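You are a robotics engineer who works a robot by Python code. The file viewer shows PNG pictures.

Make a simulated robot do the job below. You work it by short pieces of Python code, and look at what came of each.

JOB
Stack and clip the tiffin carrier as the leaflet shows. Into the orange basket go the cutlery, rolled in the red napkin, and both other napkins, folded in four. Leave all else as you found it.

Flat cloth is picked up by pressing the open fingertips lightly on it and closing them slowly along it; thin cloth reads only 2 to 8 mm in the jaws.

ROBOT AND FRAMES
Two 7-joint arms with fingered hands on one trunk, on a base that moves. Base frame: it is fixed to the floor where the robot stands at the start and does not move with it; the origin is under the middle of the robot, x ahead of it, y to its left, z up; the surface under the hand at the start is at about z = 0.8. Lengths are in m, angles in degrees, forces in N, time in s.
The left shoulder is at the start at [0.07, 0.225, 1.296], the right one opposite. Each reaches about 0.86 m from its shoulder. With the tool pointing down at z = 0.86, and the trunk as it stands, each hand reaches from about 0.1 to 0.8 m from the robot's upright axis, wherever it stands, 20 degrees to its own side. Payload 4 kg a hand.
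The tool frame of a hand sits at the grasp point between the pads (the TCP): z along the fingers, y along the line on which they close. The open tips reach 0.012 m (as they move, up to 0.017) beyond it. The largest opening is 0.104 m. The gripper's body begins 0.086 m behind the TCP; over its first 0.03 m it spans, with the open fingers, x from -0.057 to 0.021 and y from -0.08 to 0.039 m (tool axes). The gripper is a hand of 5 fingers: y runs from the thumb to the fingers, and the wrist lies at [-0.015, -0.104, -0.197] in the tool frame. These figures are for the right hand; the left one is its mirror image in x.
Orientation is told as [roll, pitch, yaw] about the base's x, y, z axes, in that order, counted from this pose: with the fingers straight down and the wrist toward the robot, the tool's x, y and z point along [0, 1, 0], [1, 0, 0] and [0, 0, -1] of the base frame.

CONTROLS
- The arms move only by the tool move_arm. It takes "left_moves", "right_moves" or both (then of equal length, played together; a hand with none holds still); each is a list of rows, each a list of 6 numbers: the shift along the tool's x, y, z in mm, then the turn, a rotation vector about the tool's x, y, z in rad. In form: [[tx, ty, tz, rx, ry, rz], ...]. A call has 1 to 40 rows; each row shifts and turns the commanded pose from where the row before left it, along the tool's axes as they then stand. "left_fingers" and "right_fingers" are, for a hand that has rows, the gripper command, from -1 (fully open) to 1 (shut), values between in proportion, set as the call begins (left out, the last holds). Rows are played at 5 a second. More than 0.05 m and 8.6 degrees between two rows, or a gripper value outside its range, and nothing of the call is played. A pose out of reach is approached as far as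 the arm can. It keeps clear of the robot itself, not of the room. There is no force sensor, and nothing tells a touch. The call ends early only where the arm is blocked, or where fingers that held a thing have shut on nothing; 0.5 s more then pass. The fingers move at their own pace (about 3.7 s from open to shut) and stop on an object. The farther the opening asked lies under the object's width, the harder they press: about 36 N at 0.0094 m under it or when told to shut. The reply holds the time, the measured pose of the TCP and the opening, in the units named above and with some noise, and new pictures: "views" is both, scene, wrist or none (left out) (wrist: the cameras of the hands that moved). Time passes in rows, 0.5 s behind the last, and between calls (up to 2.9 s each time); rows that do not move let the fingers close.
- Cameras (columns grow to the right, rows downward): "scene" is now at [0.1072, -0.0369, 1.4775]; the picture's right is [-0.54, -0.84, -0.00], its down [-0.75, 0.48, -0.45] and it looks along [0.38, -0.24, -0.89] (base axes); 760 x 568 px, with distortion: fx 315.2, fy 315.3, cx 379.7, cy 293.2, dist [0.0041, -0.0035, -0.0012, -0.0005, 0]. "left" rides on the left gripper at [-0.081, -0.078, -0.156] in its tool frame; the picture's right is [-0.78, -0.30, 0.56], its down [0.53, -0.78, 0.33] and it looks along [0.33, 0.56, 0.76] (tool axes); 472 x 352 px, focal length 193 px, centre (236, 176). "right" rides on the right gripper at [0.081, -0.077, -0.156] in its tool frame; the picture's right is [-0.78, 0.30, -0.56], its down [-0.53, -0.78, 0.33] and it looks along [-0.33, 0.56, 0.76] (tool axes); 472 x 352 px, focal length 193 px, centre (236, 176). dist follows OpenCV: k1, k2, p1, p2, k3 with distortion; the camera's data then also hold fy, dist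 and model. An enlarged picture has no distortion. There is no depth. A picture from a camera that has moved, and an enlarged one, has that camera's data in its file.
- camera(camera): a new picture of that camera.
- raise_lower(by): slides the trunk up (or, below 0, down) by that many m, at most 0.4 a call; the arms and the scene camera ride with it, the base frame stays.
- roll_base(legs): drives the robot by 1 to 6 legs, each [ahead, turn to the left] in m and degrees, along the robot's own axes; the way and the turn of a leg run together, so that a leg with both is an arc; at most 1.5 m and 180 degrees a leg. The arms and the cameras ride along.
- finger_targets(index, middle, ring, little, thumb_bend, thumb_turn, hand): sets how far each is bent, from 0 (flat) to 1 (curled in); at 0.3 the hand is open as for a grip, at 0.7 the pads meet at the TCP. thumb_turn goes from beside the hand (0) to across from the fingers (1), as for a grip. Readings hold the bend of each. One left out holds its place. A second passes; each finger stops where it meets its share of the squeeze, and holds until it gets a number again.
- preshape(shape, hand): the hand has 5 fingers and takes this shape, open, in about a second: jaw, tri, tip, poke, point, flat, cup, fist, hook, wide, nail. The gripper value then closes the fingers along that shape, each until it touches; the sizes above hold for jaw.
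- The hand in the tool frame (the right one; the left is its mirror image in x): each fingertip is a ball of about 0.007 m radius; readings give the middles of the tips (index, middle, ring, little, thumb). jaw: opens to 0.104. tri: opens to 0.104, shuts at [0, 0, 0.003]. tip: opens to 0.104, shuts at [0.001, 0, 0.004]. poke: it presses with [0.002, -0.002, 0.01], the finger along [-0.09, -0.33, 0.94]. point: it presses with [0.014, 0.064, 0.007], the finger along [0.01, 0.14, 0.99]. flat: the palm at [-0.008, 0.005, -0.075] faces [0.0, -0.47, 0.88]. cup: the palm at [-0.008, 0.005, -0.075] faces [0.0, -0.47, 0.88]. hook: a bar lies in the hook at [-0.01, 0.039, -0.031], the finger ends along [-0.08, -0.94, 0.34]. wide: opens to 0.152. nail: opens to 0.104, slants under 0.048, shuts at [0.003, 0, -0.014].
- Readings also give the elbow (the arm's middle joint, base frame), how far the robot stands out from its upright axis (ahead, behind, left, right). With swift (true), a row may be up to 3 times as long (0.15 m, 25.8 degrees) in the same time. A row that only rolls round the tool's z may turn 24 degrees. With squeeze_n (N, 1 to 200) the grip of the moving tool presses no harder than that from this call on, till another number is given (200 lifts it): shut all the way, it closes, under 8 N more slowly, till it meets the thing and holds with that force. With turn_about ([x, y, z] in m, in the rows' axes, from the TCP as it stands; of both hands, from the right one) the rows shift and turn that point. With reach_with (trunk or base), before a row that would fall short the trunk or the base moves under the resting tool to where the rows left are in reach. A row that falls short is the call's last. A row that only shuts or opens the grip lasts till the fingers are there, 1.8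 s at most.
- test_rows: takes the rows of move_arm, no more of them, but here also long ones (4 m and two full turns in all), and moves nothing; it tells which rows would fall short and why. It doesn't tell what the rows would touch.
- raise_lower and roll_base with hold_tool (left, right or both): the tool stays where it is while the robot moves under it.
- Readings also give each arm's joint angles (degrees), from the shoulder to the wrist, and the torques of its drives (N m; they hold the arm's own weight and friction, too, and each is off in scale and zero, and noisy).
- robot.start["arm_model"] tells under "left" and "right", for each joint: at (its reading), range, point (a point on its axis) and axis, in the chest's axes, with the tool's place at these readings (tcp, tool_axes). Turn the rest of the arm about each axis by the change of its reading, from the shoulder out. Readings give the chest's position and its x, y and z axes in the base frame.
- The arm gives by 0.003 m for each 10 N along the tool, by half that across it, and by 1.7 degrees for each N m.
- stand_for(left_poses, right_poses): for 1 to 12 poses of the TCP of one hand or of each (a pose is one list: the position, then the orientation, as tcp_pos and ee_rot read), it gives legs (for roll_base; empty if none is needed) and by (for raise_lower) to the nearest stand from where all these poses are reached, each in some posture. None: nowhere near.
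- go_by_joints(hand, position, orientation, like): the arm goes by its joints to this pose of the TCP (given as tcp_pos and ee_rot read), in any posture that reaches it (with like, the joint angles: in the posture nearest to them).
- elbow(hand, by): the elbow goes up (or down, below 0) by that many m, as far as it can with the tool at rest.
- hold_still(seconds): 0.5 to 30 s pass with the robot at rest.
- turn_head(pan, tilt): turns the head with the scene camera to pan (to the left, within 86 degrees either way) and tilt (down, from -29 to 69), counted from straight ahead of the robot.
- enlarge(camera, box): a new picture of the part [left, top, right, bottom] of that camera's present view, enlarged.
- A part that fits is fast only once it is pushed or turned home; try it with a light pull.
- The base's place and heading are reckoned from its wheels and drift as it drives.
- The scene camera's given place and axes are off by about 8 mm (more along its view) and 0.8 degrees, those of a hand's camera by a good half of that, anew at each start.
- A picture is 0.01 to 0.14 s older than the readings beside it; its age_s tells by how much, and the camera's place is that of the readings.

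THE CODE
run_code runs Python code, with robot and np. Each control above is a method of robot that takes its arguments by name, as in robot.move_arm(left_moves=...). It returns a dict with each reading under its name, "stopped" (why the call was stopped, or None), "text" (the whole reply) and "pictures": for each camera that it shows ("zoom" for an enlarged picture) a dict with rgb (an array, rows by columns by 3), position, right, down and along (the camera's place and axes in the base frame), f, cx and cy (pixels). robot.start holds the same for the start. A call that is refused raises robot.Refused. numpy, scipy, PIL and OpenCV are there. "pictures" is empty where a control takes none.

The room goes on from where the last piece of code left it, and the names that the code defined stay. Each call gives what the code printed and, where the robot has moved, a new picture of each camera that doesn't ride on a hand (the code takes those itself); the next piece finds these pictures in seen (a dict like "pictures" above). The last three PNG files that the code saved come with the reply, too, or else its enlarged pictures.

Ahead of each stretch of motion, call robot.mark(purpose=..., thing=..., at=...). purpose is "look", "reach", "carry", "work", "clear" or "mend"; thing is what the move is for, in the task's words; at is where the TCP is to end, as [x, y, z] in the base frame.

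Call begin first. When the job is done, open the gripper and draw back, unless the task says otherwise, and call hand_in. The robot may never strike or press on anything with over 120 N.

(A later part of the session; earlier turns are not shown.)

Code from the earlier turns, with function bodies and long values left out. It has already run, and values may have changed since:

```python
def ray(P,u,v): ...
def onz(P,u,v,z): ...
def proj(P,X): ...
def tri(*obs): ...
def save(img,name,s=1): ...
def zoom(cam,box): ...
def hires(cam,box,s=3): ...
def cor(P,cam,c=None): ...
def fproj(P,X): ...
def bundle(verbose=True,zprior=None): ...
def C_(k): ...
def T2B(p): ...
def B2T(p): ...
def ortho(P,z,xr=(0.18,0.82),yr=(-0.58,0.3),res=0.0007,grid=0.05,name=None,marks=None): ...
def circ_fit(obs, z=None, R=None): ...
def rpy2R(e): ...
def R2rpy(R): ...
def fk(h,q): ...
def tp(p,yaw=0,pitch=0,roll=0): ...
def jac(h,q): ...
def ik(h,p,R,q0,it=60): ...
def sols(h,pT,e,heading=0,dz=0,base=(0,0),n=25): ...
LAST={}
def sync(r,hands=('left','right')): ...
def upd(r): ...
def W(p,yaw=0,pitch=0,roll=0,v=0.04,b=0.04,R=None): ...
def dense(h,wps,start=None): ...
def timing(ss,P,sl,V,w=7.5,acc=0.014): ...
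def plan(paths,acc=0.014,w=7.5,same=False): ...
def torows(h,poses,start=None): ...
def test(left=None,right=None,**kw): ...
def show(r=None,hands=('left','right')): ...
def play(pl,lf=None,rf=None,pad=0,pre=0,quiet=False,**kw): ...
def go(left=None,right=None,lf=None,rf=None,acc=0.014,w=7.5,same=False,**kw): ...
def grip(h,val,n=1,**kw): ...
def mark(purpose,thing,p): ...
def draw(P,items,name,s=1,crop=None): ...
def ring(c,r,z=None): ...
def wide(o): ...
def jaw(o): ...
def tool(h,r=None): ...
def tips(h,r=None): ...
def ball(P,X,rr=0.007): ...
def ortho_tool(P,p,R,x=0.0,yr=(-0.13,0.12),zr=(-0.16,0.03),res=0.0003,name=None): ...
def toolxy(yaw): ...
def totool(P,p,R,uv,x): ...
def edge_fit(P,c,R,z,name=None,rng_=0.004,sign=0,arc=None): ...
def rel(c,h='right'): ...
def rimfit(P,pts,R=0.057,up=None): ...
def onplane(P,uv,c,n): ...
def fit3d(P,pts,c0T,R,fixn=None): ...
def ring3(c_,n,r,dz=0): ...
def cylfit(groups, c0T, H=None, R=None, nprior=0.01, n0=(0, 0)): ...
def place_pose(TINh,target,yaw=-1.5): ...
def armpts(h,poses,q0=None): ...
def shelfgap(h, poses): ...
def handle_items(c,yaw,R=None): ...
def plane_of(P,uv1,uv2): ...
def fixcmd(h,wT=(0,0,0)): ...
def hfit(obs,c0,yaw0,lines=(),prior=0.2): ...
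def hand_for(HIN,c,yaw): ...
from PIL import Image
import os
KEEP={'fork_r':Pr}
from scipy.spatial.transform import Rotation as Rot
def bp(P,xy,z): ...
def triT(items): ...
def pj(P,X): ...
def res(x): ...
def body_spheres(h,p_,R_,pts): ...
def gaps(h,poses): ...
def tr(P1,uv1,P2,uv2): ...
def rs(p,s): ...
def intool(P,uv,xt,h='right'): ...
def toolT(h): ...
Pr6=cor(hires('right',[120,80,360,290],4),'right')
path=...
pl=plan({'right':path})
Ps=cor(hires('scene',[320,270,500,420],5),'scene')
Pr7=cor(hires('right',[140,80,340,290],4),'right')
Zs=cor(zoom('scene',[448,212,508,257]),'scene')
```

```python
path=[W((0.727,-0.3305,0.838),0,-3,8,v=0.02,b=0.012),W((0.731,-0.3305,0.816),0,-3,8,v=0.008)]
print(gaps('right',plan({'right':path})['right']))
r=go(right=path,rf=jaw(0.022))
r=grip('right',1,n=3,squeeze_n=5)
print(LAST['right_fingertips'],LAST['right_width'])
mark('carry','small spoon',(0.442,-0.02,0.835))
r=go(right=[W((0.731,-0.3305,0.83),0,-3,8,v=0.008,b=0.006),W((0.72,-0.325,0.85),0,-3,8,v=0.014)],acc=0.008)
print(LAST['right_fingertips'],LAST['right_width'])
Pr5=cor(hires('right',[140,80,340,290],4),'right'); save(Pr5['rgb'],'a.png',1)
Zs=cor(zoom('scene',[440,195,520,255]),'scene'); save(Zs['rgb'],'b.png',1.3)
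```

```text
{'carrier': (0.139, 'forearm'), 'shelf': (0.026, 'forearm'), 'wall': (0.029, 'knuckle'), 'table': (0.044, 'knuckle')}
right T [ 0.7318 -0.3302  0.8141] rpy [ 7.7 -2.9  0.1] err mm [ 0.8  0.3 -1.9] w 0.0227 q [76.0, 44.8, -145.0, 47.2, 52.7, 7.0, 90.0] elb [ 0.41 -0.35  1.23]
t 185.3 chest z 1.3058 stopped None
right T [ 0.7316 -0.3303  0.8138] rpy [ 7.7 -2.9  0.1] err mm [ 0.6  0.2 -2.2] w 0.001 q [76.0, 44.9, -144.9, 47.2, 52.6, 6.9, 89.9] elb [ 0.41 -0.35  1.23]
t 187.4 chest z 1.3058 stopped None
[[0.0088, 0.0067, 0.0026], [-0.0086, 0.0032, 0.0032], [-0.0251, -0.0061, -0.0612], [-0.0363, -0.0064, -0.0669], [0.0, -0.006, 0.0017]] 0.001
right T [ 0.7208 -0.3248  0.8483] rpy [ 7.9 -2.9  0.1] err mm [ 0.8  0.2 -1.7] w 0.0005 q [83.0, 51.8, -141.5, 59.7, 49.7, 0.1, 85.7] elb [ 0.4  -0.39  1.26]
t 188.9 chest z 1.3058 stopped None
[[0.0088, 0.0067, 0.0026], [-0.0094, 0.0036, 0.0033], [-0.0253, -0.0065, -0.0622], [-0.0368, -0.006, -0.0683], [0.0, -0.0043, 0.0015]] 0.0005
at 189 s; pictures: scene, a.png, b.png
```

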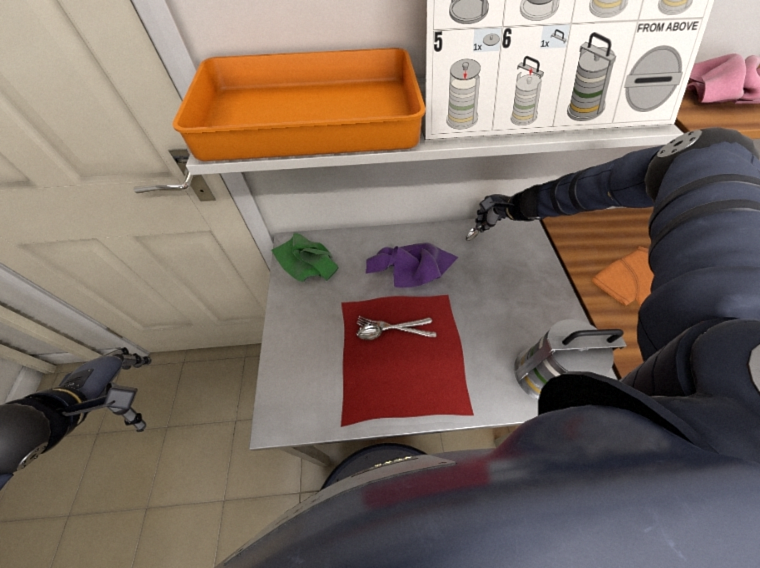

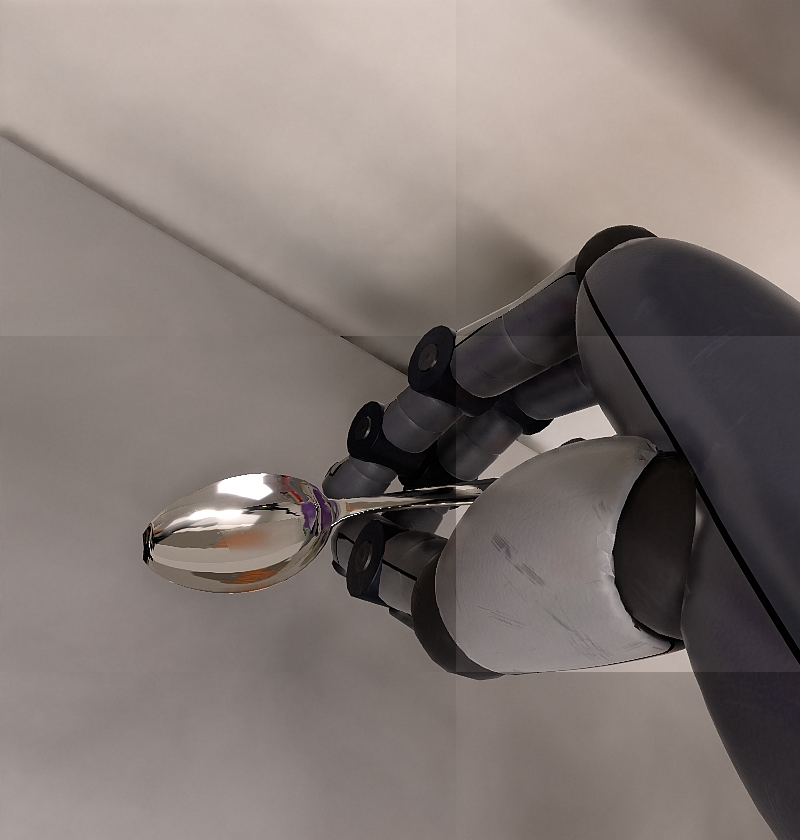

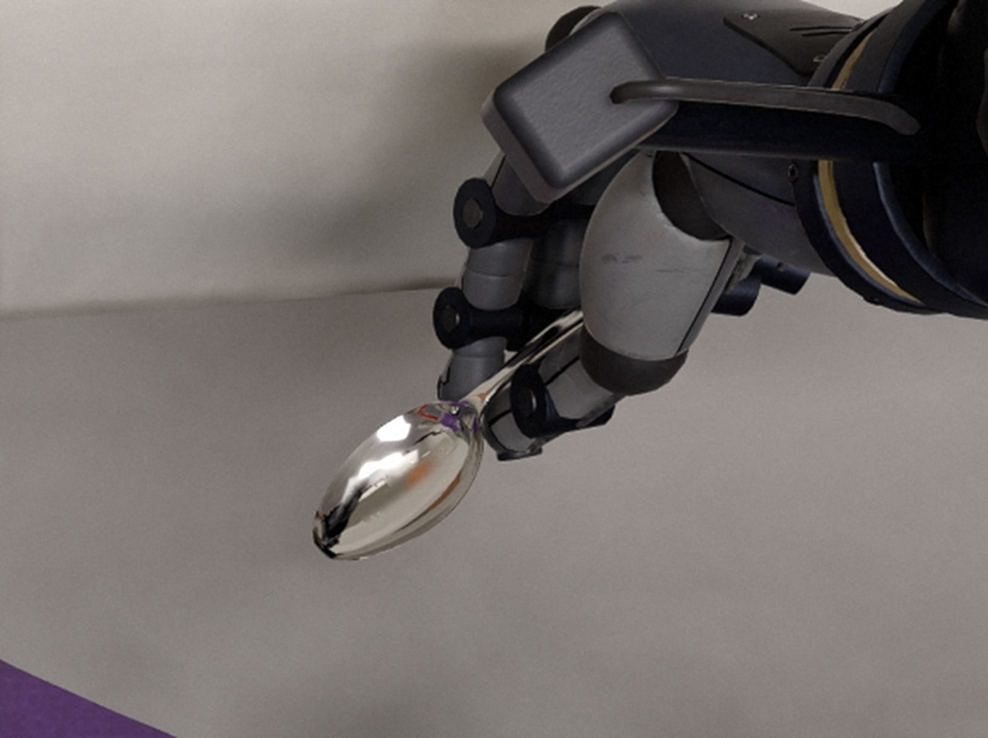

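```python
A1=tr(Pr5,(146,549),Zs,rs((322,545),1.3)); A2=tr(Pr5,(333,512),Zs,rs((473,407),1.3)); print(A1,A2)
hc=np.array([np.linspace(350,480,60),np.linspace(508,492,60)]).T
for u in [(500,378),(535,348),(570,322)]:
    print(min([tr(Pr5,v,Zs,rs(u,1.3)) for v in hc],key=lambda z:z[1]))
print(np.round([B2T(t) for t in tips('right')],4))
d=A1[0]-A2[0]; print(np.linalg.norm(d), np.degrees(np.arctan2(d[1],d[0])), np.degrees(np.arcsin(d[2]/np.linalg.norm(d))))
```

```text
(array([ 0.6983, -0.2776,  0.8263]), np.float64(0.5)) (array([ 0.7174, -0.3113,  0.8485]), np.float64(1.2))
(array([ 0.7231, -0.319 ,  0.8509]), np.float64(0.0))
(array([ 0.727 , -0.327 ,  0.8557]), np.float64(0.1))
(array([ 0.7324, -0.3359,  0.8576]), np.float64(0.1))
[[ 0.7275 -0.3157  0.8473]
 [ 0.7246 -0.3337  0.8439]
 [ 0.7114 -0.3584  0.906 ]
 [ 0.7117 -0.3707  0.9105]
 [ 0.7165 -0.3246  0.8466]]
0.044646836394082845 119.54307182902777 -29.81728187997524
at 189 s; pictures: none, as the robot has not moved
```

```python
pt,Rt=toolT('right')
tipl=Rt.T@(A1[0]-pt); neckl=Rt.T@(A2[0]-pt)
u=d/np.linalg.norm(d); ax=np.cross(u,[0,0,1.]); ax/=np.linalg.norm(ax)
Rn=Rot.from_euler('z',90-119.5,degrees=True).as_matrix()@Rot.from_rotvec(ax*np.radians(14)).as_matrix()@Rt
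e=R2rpy(Rn); bc=(tipl+neckl)/2; off=Rn@bc; print(e,np.round(off,4))
tp=np.array(LAST['right_fingertips']); print(np.round(tp[[0,1,4]]@Rn.T,4))
tgt=np.array([0.4395-off[0],0.017-off[1],0.856])
path=[W((0.66,-0.29,0.882),-10,0,15,v=0.022,b=0.04),W((0.53,-0.11,0.885),-26,e[1],e[0],v=0.032,b=0.05),W(tgt,e[2],e[1],e[0],v=0.025)]
pl=plan({'right':path},acc=0.007,w=5); print(tgt,len(pl['right']),gaps('right',pl['right']))
t_=test(right=path)
if 'every row is in reach' in t_['text']:
    r=go(right=path,acc=0.007,w=5)
    Pr6=cor(hires('right',[120,80,360,290],4),'right'); save(Pr6['rgb'],'a.png',1)
    Zs=cor(zoom('scene',[340,280,460,370]),'scene'); save(Zs['rgb'],'b.png',1.3)
```

```text
[ 20.0921   3.9954 -29.2828] [ 0.0037  0.0345 -0.0026]
[[ 0.0103  0.0047  0.0001]
 [-0.001  -0.0083 -0.0066]
 [-0.0036  0.0026 -0.0011]]
[ 0.4358 -0.0175  0.856 ] 20 {'carrier': (0.064, 'forearm'), 'shelf': (0.022, 'forearm'), 'wall': (0.042, 'knuckle'), 'table': (0.069, 'knuckle')}
18 rows: every row is in reach
right fingertips at the last pose, as now bent (base frame): [[0.427, -0.129, 0.854], [0.413, -0.139, 0.848], [0.383, -0.162, 0.905], [0.374, -0.172, 0.906], [0.413, -0.128, 0.853]]
right T [ 0.4359 -0.0175  0.8541] rpy [ 20.    3.9 -29.4] err mm [ 0.1 -0.1 -1.9] w 0.0 q [55.7, 38.8, -107.9, 119.0, 10.1, -87.8, 150.3] elb [ 0.39 -0.33  1.15]
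t 193.4 chest z 1.3053 stopped None
at 193 s; pictures: scene, a.png, b.png
```

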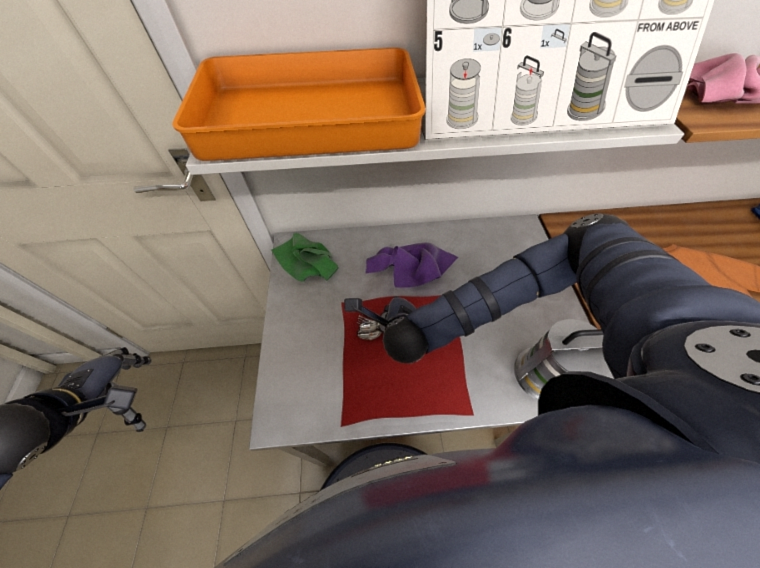

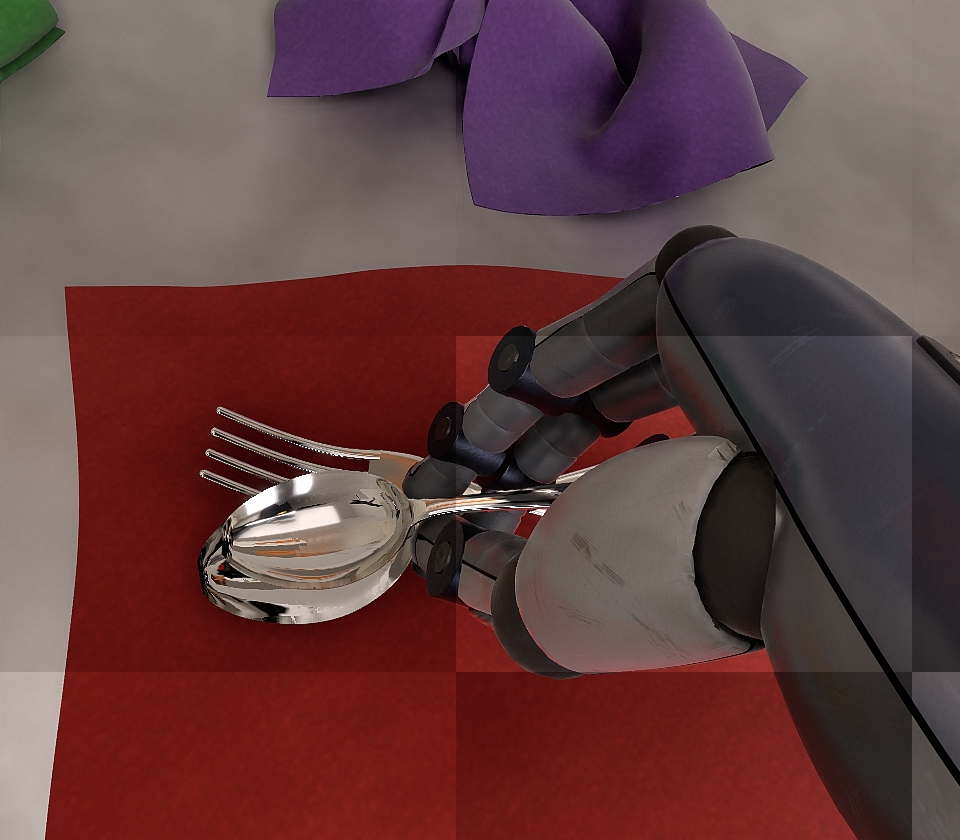

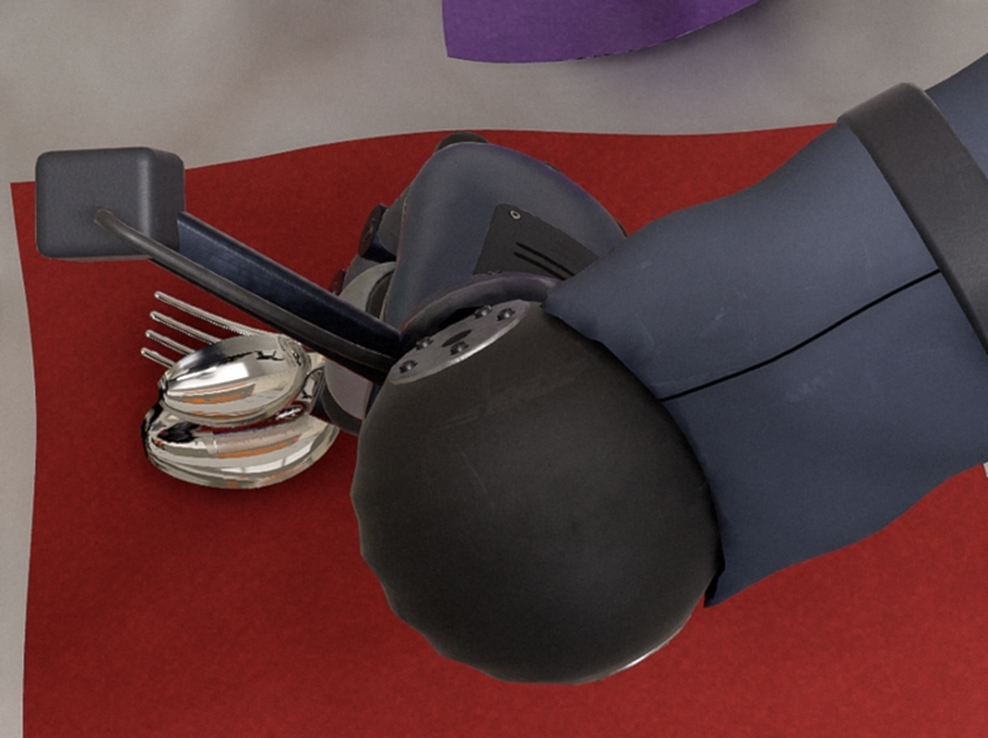

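```python
r=go(right=[W((tgt[0],tgt[1],0.839),e[2],e[1],e[0],v=0.008)],acc=0.006)
mark('clear','small spoon',(0.50,-0.17,0.90))
r=grip('right',jaw(0.034),n=4)
r=go(right=[W((tgt[0],tgt[1],0.872),e[2],e[1],e[0],v=0.012,b=0.012),W((0.52,-0.185,0.885),-5,0,6,v=0.04)])
Ps=cor(hires('scene',[255,205,515,455],4),'scene')
o=ortho(Ps,0.802,xr=(0.20,0.80),yr=(-0.30,0.29),res=0.0005,grid=0.05,name='a.png')
```

```text
right T [ 0.4357 -0.0174  0.8374] rpy [ 20.    4.  -29.2] err mm [-0.   0.  -1.6] w 0.0 q [54.0, 38.1, -108.2, 116.3, 8.5, -86.0, 150.7] elb [ 0.39 -0.32  1.14]
t 194.5 chest z 1.3053 stopped None
right T [ 0.4358 -0.0175  0.8376] rpy [ 20.    4.  -29.2] err mm [-0.  -0.1 -1.4] w 0.0328 q [54.0, 38.1, -108.2, 116.3, 8.5, -86.0, 150.7] elb [ 0.39 -0.32  1.14]
t 196.3 chest z 1.3053 stopped None
right T [ 0.521  -0.1842  0.8835] rpy [ 5.7  0.  -4.8] err mm [ 1.   0.8 -1.5] w 0.0328 q [73.2, 67.7, -117.2, 117.5, 14.9, -54.2, 109.3] elb [ 0.33 -0.45  1.26]
t 199.4 chest z 1.3063 stopped None
at 199 s; pictures: scene, a.png
```

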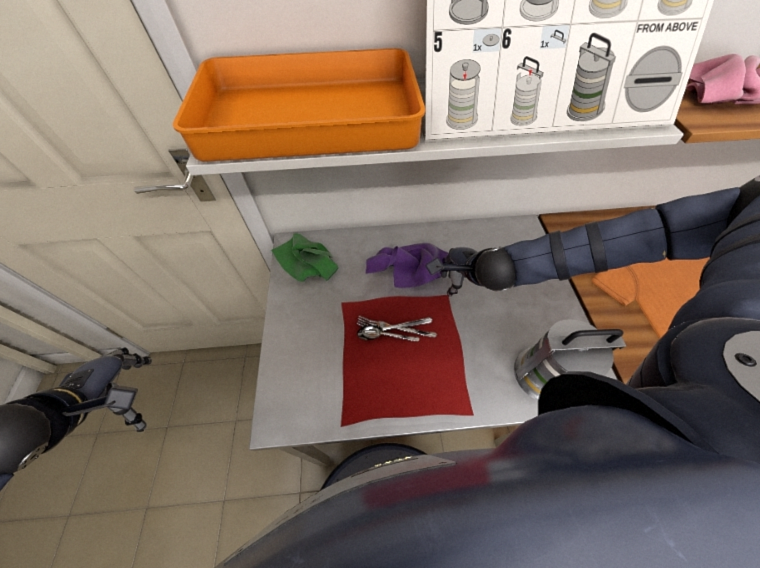

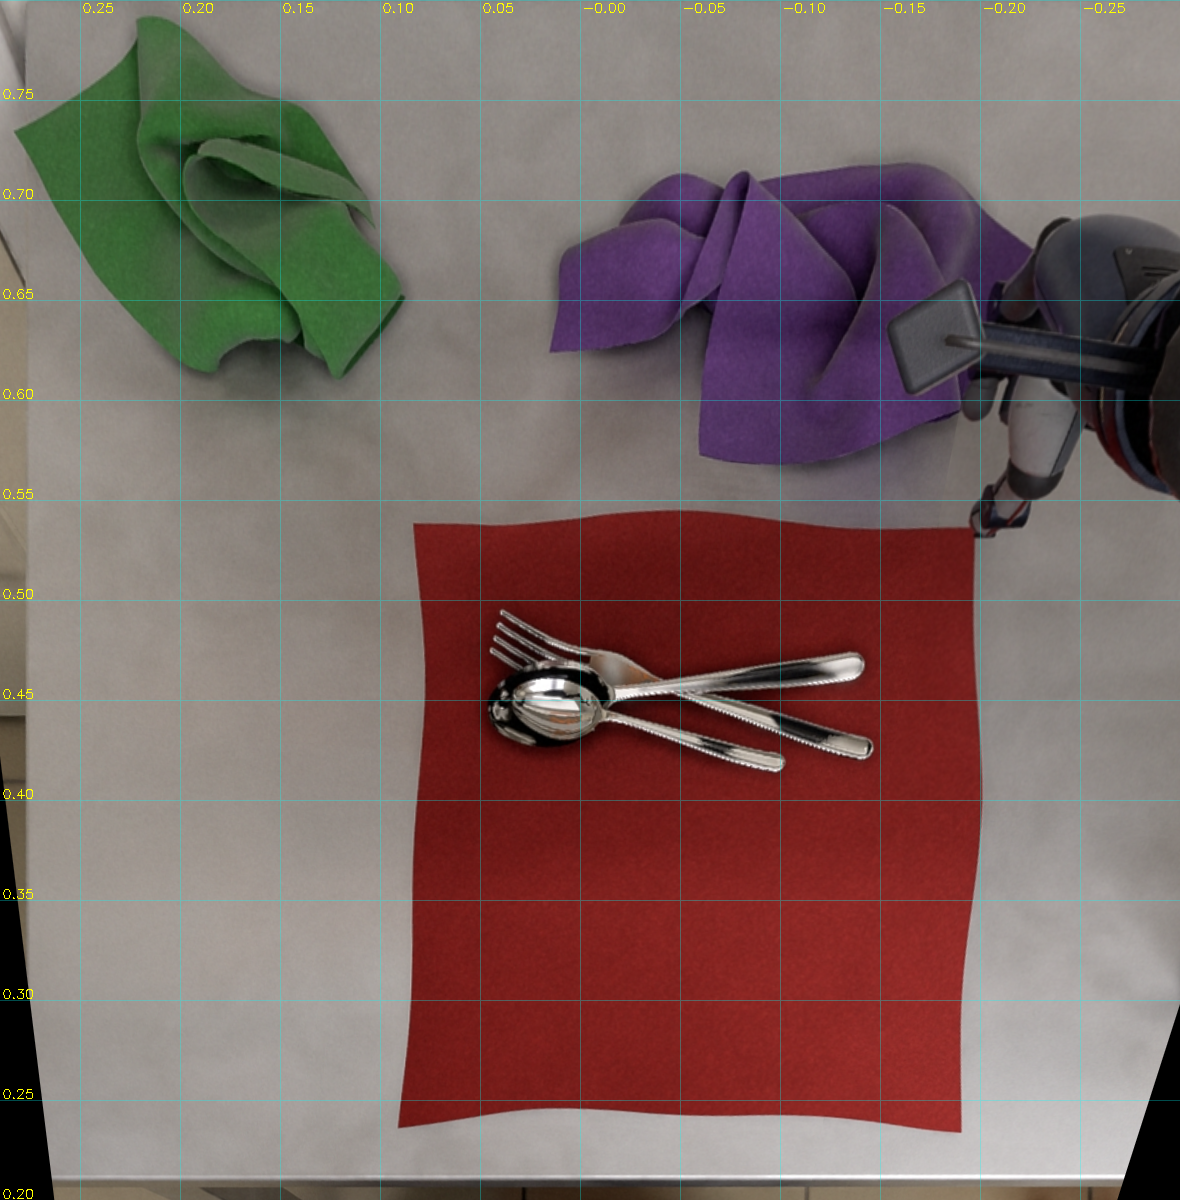

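```python
mark('reach','red napkin',(0.512,-0.172,0.812))
r=upd(robot.preshape(shape='tri',hand='left'))
pL=[W((0.42,0.22,0.92),0,v=0.035,b=0.08),W((0.513,0.061,0.855),-8,v=0.03,b=0.02),W((0.513,0.061,0.826),-8,v=0.012)]
pR=[W((0.512,-0.174,0.86),8,v=0.02,b=0.01),W((0.511,-0.172,0.826),8,v=0.012)]
pl=plan({'left':pL,'right':pR}); print(len(pl['left']),gaps('left',pl['left']),gaps('right',pl['right']))
def pairgap(pl):
    a=armpts('left',pl['left']); b=armpts('right',pl['right']); best=(9,)
    for i in range(min(len(a),len(b))):
        SL=body_spheres('left',*pl['left'][i],a[i][2]); SR=body_spheres('right',*pl['right'][i],b[i][2])
        for c,r1,n1 in SL:
            for c2,r2,n2 in SR:
                dd=np.linalg.norm(c-c2)-r1-r2
                if dd<best[0]: best=(round(dd,3),n1,n2,i)
    return best
print(pairgap(pl), len(pl['right']))
t_=test(left=pL,right=pR)
# reach at the near edge, for later
for h,y,yaw in (('left',0.066,-15),('right',-0.166,15)):
    print(h,[ (np.round(q).tolist()) for q in sols(h,(0.262,y,0.812),(0,0,yaw))][:3])
```

```text
18 {'carrier': (0.287, 'cam'), 'shelf': (0.163, 'forearm'), 'wall': (0.243, 'knuckle'), 'table': (0.059, 'knuckle')} {'carrier': (0.053, 'forearm'), 'shelf': (0.139, 'forearm'), 'wall': (0.238, 'knuckle'), 'table': (0.059, 'knuckle')}
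(np.float64(0.046), 'cam', 'cam', 16) 18
18 rows: every row is in reach
left fingertips at the last pose, as now bent (base frame): [[0.561, -0.107, 0.823], [0.569, -0.092, 0.822], [0.515, -0.051, 0.877], [0.517, -0.04, 0.881], [0.457, -0.053, 0.824]]
right fingertips at the last pose, as now bent (base frame): [[0.473, -0.295, 0.82], [0.471, -0.313, 0.82], [0.438, -0.325, 0.879], [0.436, -0.336, 0.886], [0.423, -0.298, 0.821]]
Traceback (most recent call last):
  File "code128", line 19, in <module>
    print(h,[ (np.round(q).tolist()) for q in sols(h,(0.262,y,0.812),(0,0,yaw))][:3])
               ~~~~~~~~^^^
ValueError: setting an array element with a sequence. The requested array has an inhomogeneous shape after 1 dimensions. The detected shape was (3,) + inhomogeneous part.
at 200 s; pictures: scene
```

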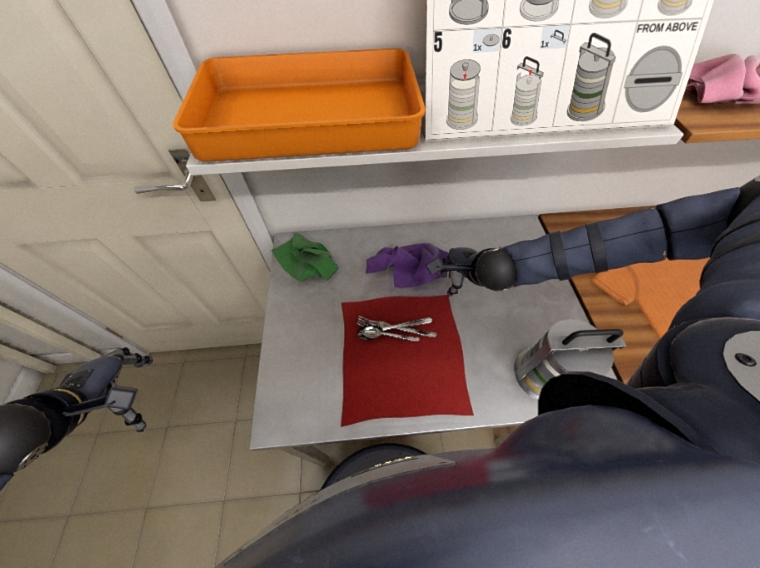

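```python
r=go(left=pL,right=pR,lf=jaw(0.031),rf=jaw(0.031),squeeze_n=15)
for h in ('left','right'): print(h,np.round([B2T(t) for t in tips(h)],4)[[0,1,4]])
def two(boxr=[170,110,300,260],s=4,name='a.png'):
    bl=[472-boxr[2],boxr[1],472-boxr[0],boxr[3]]
    A=cor(hires('left',bl,s),'left'); B=cor(hires('right',boxr,s),'right')
    save(np.hstack([A['rgb'],B['rgb']]),name,1); return A,B
A,B=two([130,90,330,280],4)
```

```text
left T [0.5133 0.0604 0.8259] rpy [-0.3  0.1 -7.9] err mm [ 0.3 -0.6 -0.1] w 0.0312 q [27.7, 3.0, -56.1, 80.7, 4.2, -62.9, 35.3] elb [0.17 0.28 1.02]
right T [ 0.5112 -0.1718  0.8239] rpy [-0.1  0.2  7.9] err mm [ 0.2  0.2 -2.1] w 0.0295 q [67.8, 60.4, -120.1, 109.7, 7.0, -49.4, 105.3] elb [ 0.36 -0.43  1.23]
t 204.4 chest z 1.3058 stopped None
left [[0.5337 0.0483 0.8222]
 [0.5384 0.0664 0.8221]
 [0.4899 0.0641 0.823 ]]
right [[ 0.5321 -0.1596  0.8196]
 [ 0.534  -0.1773  0.8192]
 [ 0.4881 -0.1754  0.8209]]
at 204 s; pictures: scene, a.png
```

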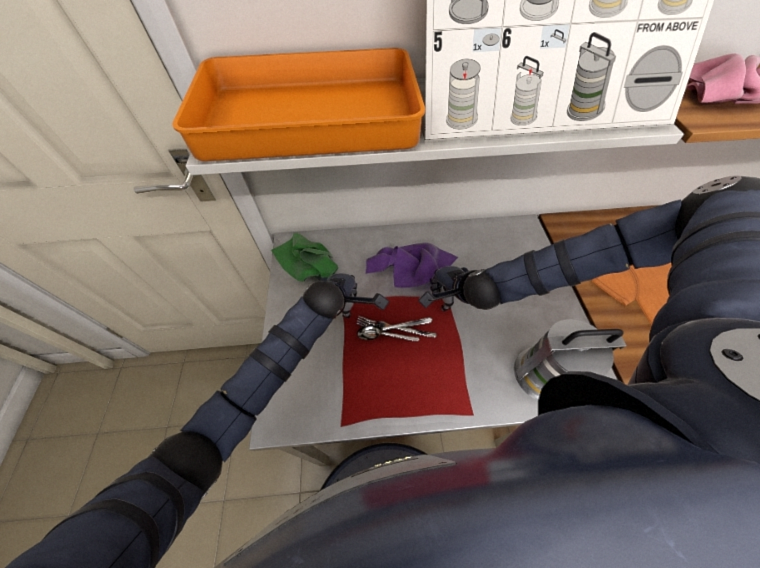

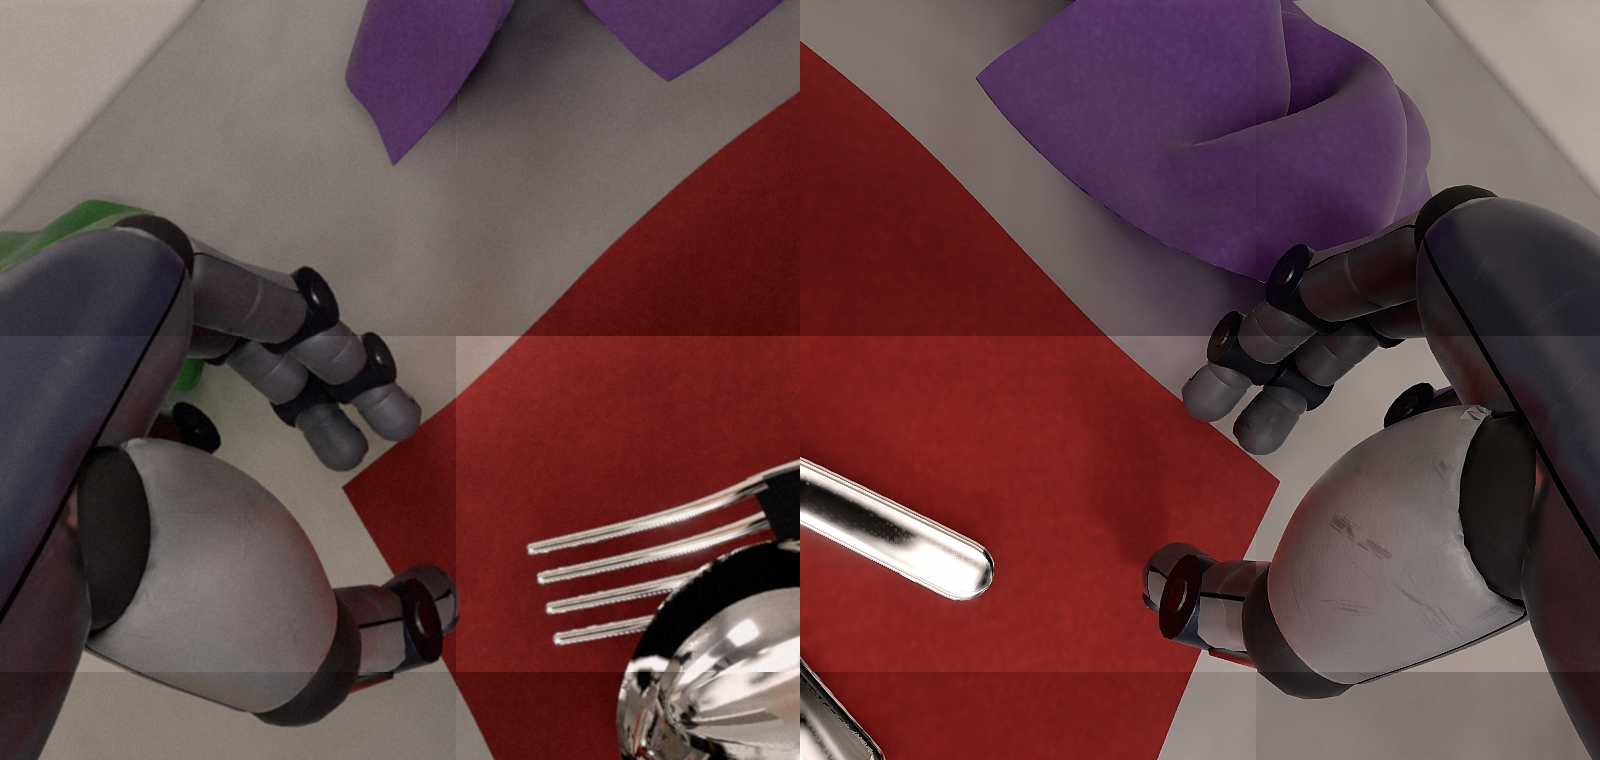

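```python
r=go(left=[W((0.509,0.061,0.8112),-8,-1.3,v=0.006)],right=[W((0.509,-0.172,0.813),8,-1.5,v=0.006)],acc=0.005)
for h in ('left','right'): print(h,np.round([B2T(t) for t in tips(h)],4)[[0,1,4]], LAST[h+'_joint torques'])
def grip2(l,r_,n=1,**kw):
    z=[[0,0,0,0,0,0]]*n
    r=robot.move_arm(left_moves=z,right_moves=z,left_fingers=l,right_fingers=r_,**kw); upd(r)
    if r['stopped']: sync(r)
    show(); return r
r=grip2(1,1,n=3,squeeze_n=7)
for h in ('left','right'): print(h,np.round([B2T(t) for t in tips(h)],4)[[0,1,4]])
A,B=two([130,90,330,280],4)
```

```text
left T [0.5093 0.0605 0.813 ] rpy [-0.2 -1.1 -8. ] err mm [ 0.3 -0.5  1.8] w 0.0315 q [26.8, 3.8, -57.4, 79.8, 2.6, -59.9, 37.1] elb [0.16 0.28 1.02]
right T [ 0.5094 -0.1715  0.813 ] rpy [ 0.1 -1.4  7.9] err mm [0.4 0.5 0. ] w 0.0297 q [64.8, 59.7, -119.2, 108.4, 2.5, -49.6, 108.4] elb [ 0.35 -0.42  1.22]
t 205.6 chest z 1.3058 stopped None
left [[0.5298 0.0484 0.8098]
 [0.5345 0.0665 0.8097]
 [0.486  0.0643 0.8096]] [11.42, -3.69, 3.12, 4.56, -0.34, 0.15, -0.08]
right [[ 0.5303 -0.1593  0.8094]
 [ 0.5323 -0.177   0.8089]
 [ 0.4864 -0.1751  0.8093]] [9.86, 3.29, 4.24, 0.94, -0.05, 0.0, -0.14]
left T [0.5092 0.0602 0.8127] rpy [-0.2 -1.2 -8. ] err mm [ 0.2 -0.8  1.5] w 0.0 q [26.7, 3.8, -57.4, 79.9, 2.5, -59.8, 37.1] elb [0.16 0.28 1.01]
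right T [ 0.5091 -0.1715  0.8128] rpy [ 0.1 -1.5  7.9] err mm [ 0.1  0.5 -0.2] w 0.0 q [64.7, 59.7, -119.2, 108.4, 2.3, -49.6, 108.5] elb [ 0.35 -0.42  1.22]
t 208.5 chest z 1.3056 stopped None
left [[0.5103 0.0505 0.8086]
 [0.5142 0.0674 0.8093]
 [0.507  0.0607 0.8085]]
right [[ 0.5089 -0.1613  0.8085]
 [ 0.5107 -0.1802  0.8088]
 [ 0.5053 -0.1727  0.8089]]
at 208 s; pictures: scene, a.png
```

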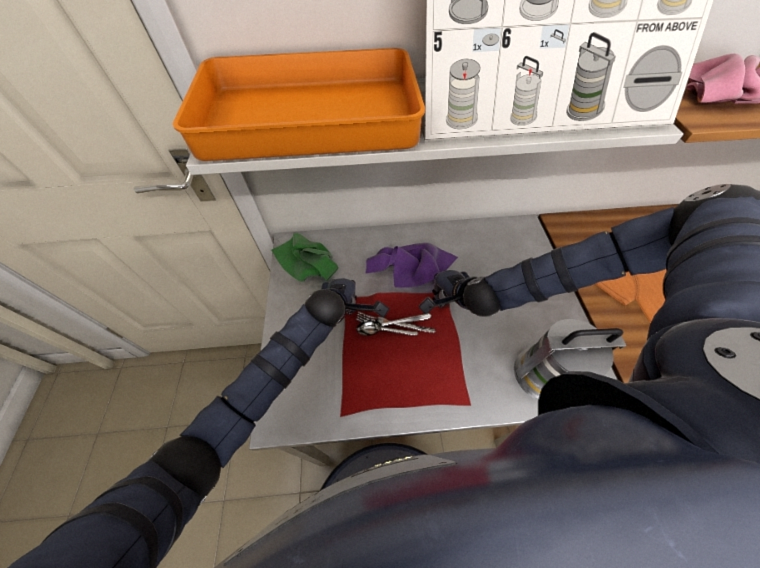

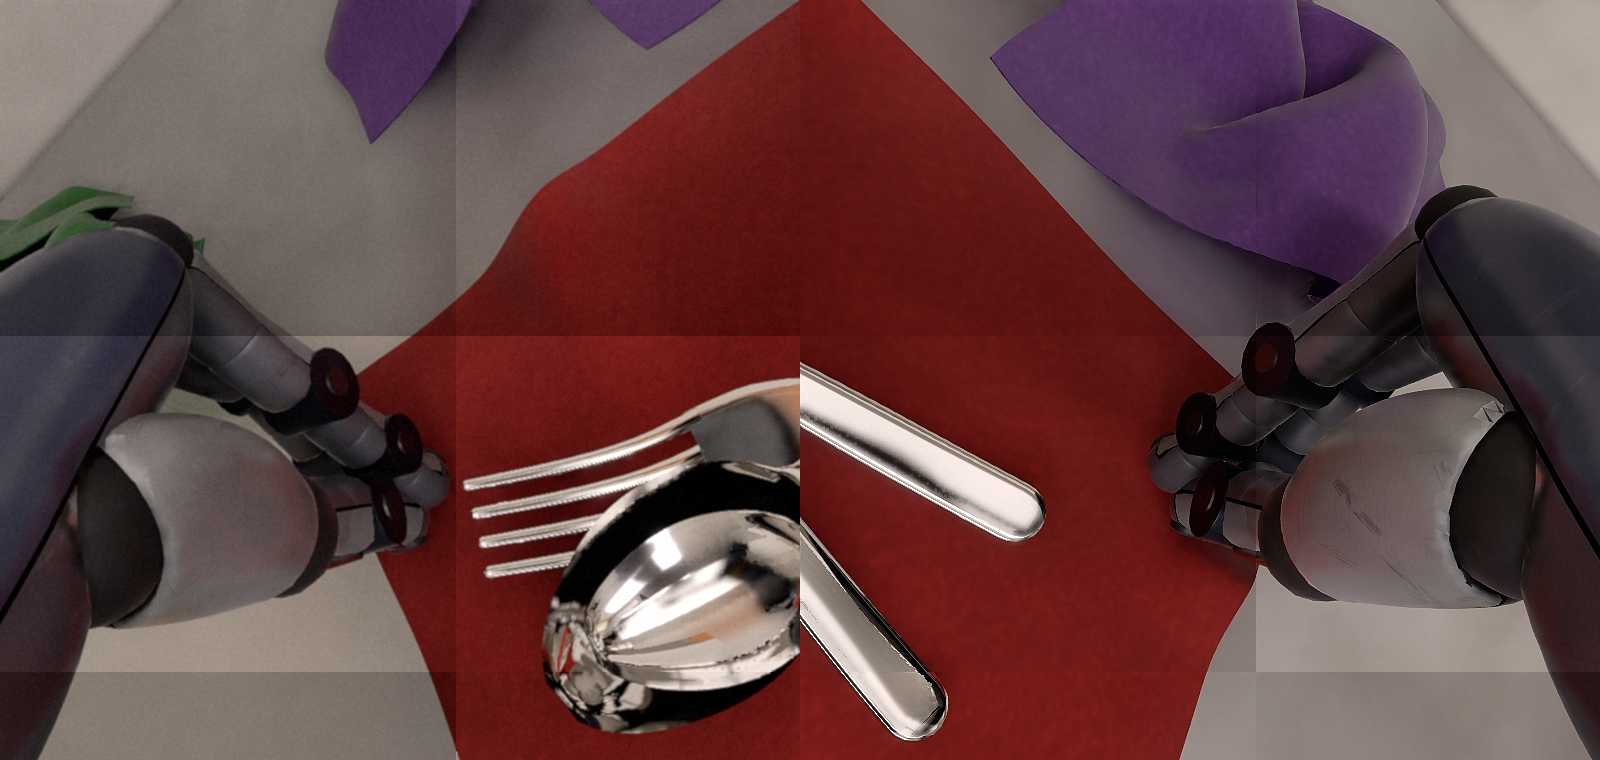

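```python
Ps=cor(hires('scene',[255,205,515,455],4),'scene')
o=ortho(Ps,0.802,xr=(0.20,0.80),yr=(-0.30,0.29),res=0.0005,grid=0.05,name='a.png')
Z=zoom('right',[205,160,285,240]); Z2=zoom('left',[200,100,330,200])
save(Z['rgb'],'b.png',2); save(Z2['rgb'],'c.png',2)
for h in ('left','right'): print(LAST[h+'_fingertips'], LAST[h+'_bend'])
```

```text
[[-0.0094, 0.0024, 0.0042], [0.0079, 0.0039, 0.0035], [0.024, -0.0072, -0.0633], [0.0356, -0.0066, -0.0684], [0.0002, -0.0023, 0.0042]] [0.7, 0.71, 1.0, 1.0, 0.7, 1.0]
[[0.0102, 0.0011, 0.0043], [-0.0088, 0.0003, 0.004], [-0.0247, -0.0063, -0.0651], [-0.0364, -0.0073, -0.0704], [-0.0006, -0.004, 0.0038]] [0.7, 0.71, 1.0, 1.0, 0.7, 1.0]
at 208 s; pictures: a.png, b.png, c.png
```

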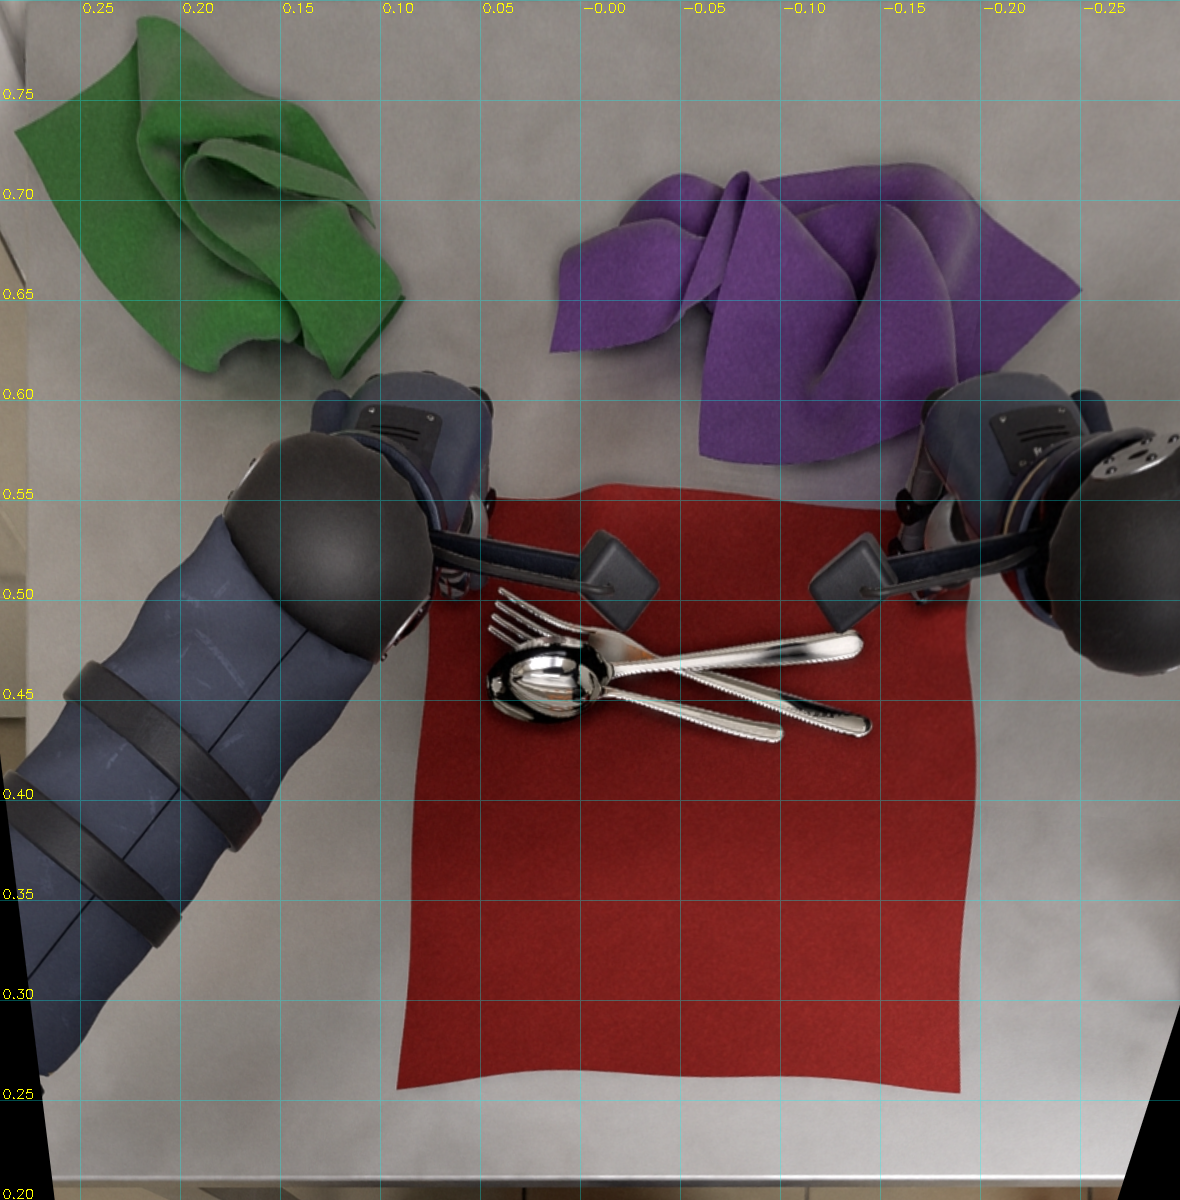

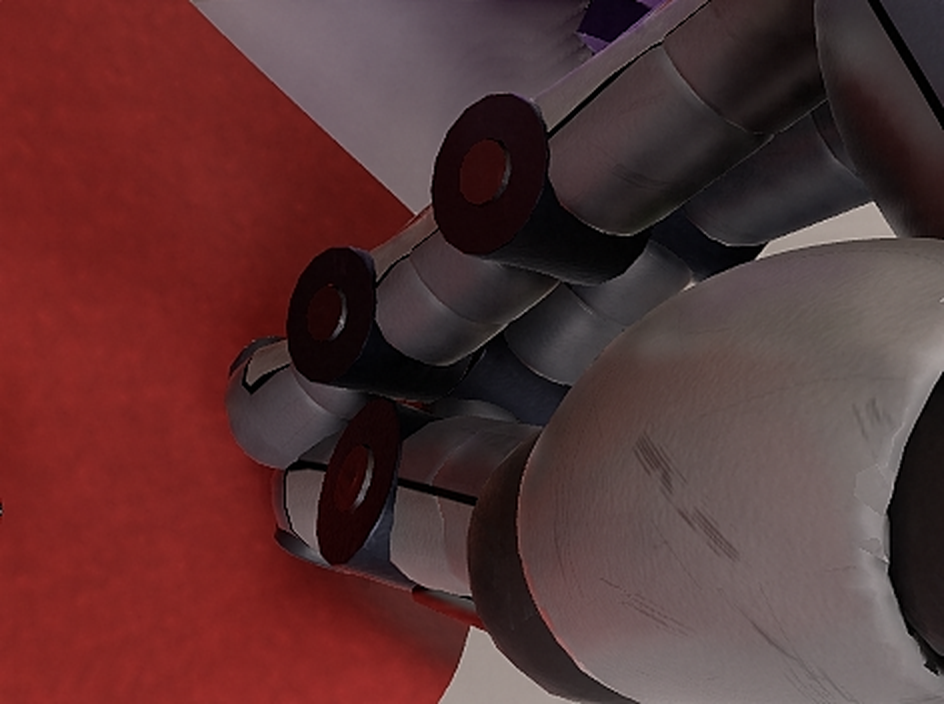

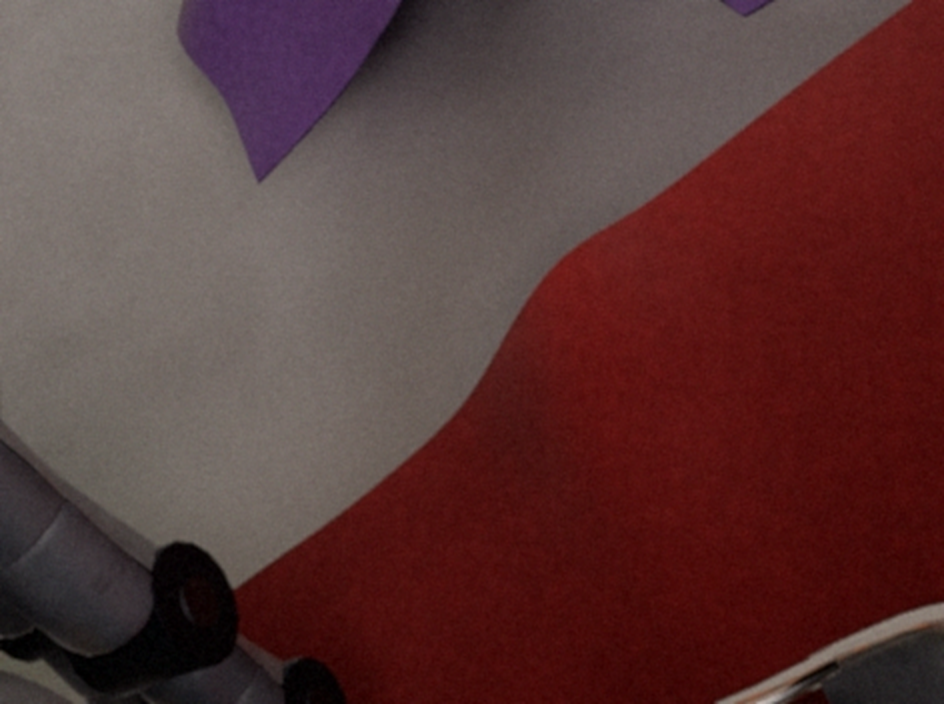

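```python
mark('mend','red napkin',(0.52,-0.172,0.812))
r=go(left=[W((0.510,0.061,0.820),-7,-1,v=0.006)],right=[W((0.510,-0.172,0.822),7,-1,v=0.006)],acc=0.006,quiet=True)
r=go(left=[W((0.524,0.061,0.820),-4,3,v=0.003)],right=[W((0.519,-0.174,0.822),4,3,v=0.003)],lf=jaw(0.056),rf=jaw(0.056),squeeze_n=15,pad=3)
for h in ('left','right'): print(h,np.round([B2T(t) for t in tips(h)],4)[[0,1,4]])
A,B=two([130,90,330,280],4)
oa=ortho(A,0.802,xr=(0.46,0.60),yr=(-0.02,0.11),res=0.00025,grid=0.01,name='b.png')
ob=ortho(B,0.802,xr=(0.46,0.60),yr=(-0.22,-0.09),res=0.00025,grid=0.01,name='c.png')
def hcat(names,out):
    ims=[Image.open(n).convert('RGB') for n in names]
    im=Image.new('RGB',(sum(i.width for i in ims),max(i.height for i in ims))); x=0
    for i in ims: im.paste(i,(x,0)); x+=i.width
    for n in names: os.remove(n)
    im.save(out)
hcat(['b.png','c.png'],'d.png')
```

```text
left T [0.5247 0.0608 0.8194] rpy [ 0.   2.8 -4. ] err mm [ 0.7 -0.2 -0.6] w 0.0555 q [29.8, 0.0, -55.5, 75.2, 4.1, -64.8, 37.6] elb [0.18 0.27 1.02]
right T [ 0.5204 -0.1734  0.8206] rpy [0.1 3.1 3.9] err mm [ 1.4  0.6 -1.4] w 0.056 q [69.9, 58.7, -120.8, 107.2, 14.5, -49.3, 104.6] elb [ 0.36 -0.42  1.23]
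t 211.6 chest z 1.305 stopped None
left [[0.5583 0.0497 0.8137]
 [0.5593 0.0675 0.8139]
 [0.4886 0.0635 0.818 ]]
right [[ 0.5549 -0.1624  0.8152]
 [ 0.5554 -0.1788  0.8147]
 [ 0.484  -0.1757  0.8194]]
at 212 s; pictures: scene, a.png, d.png
```

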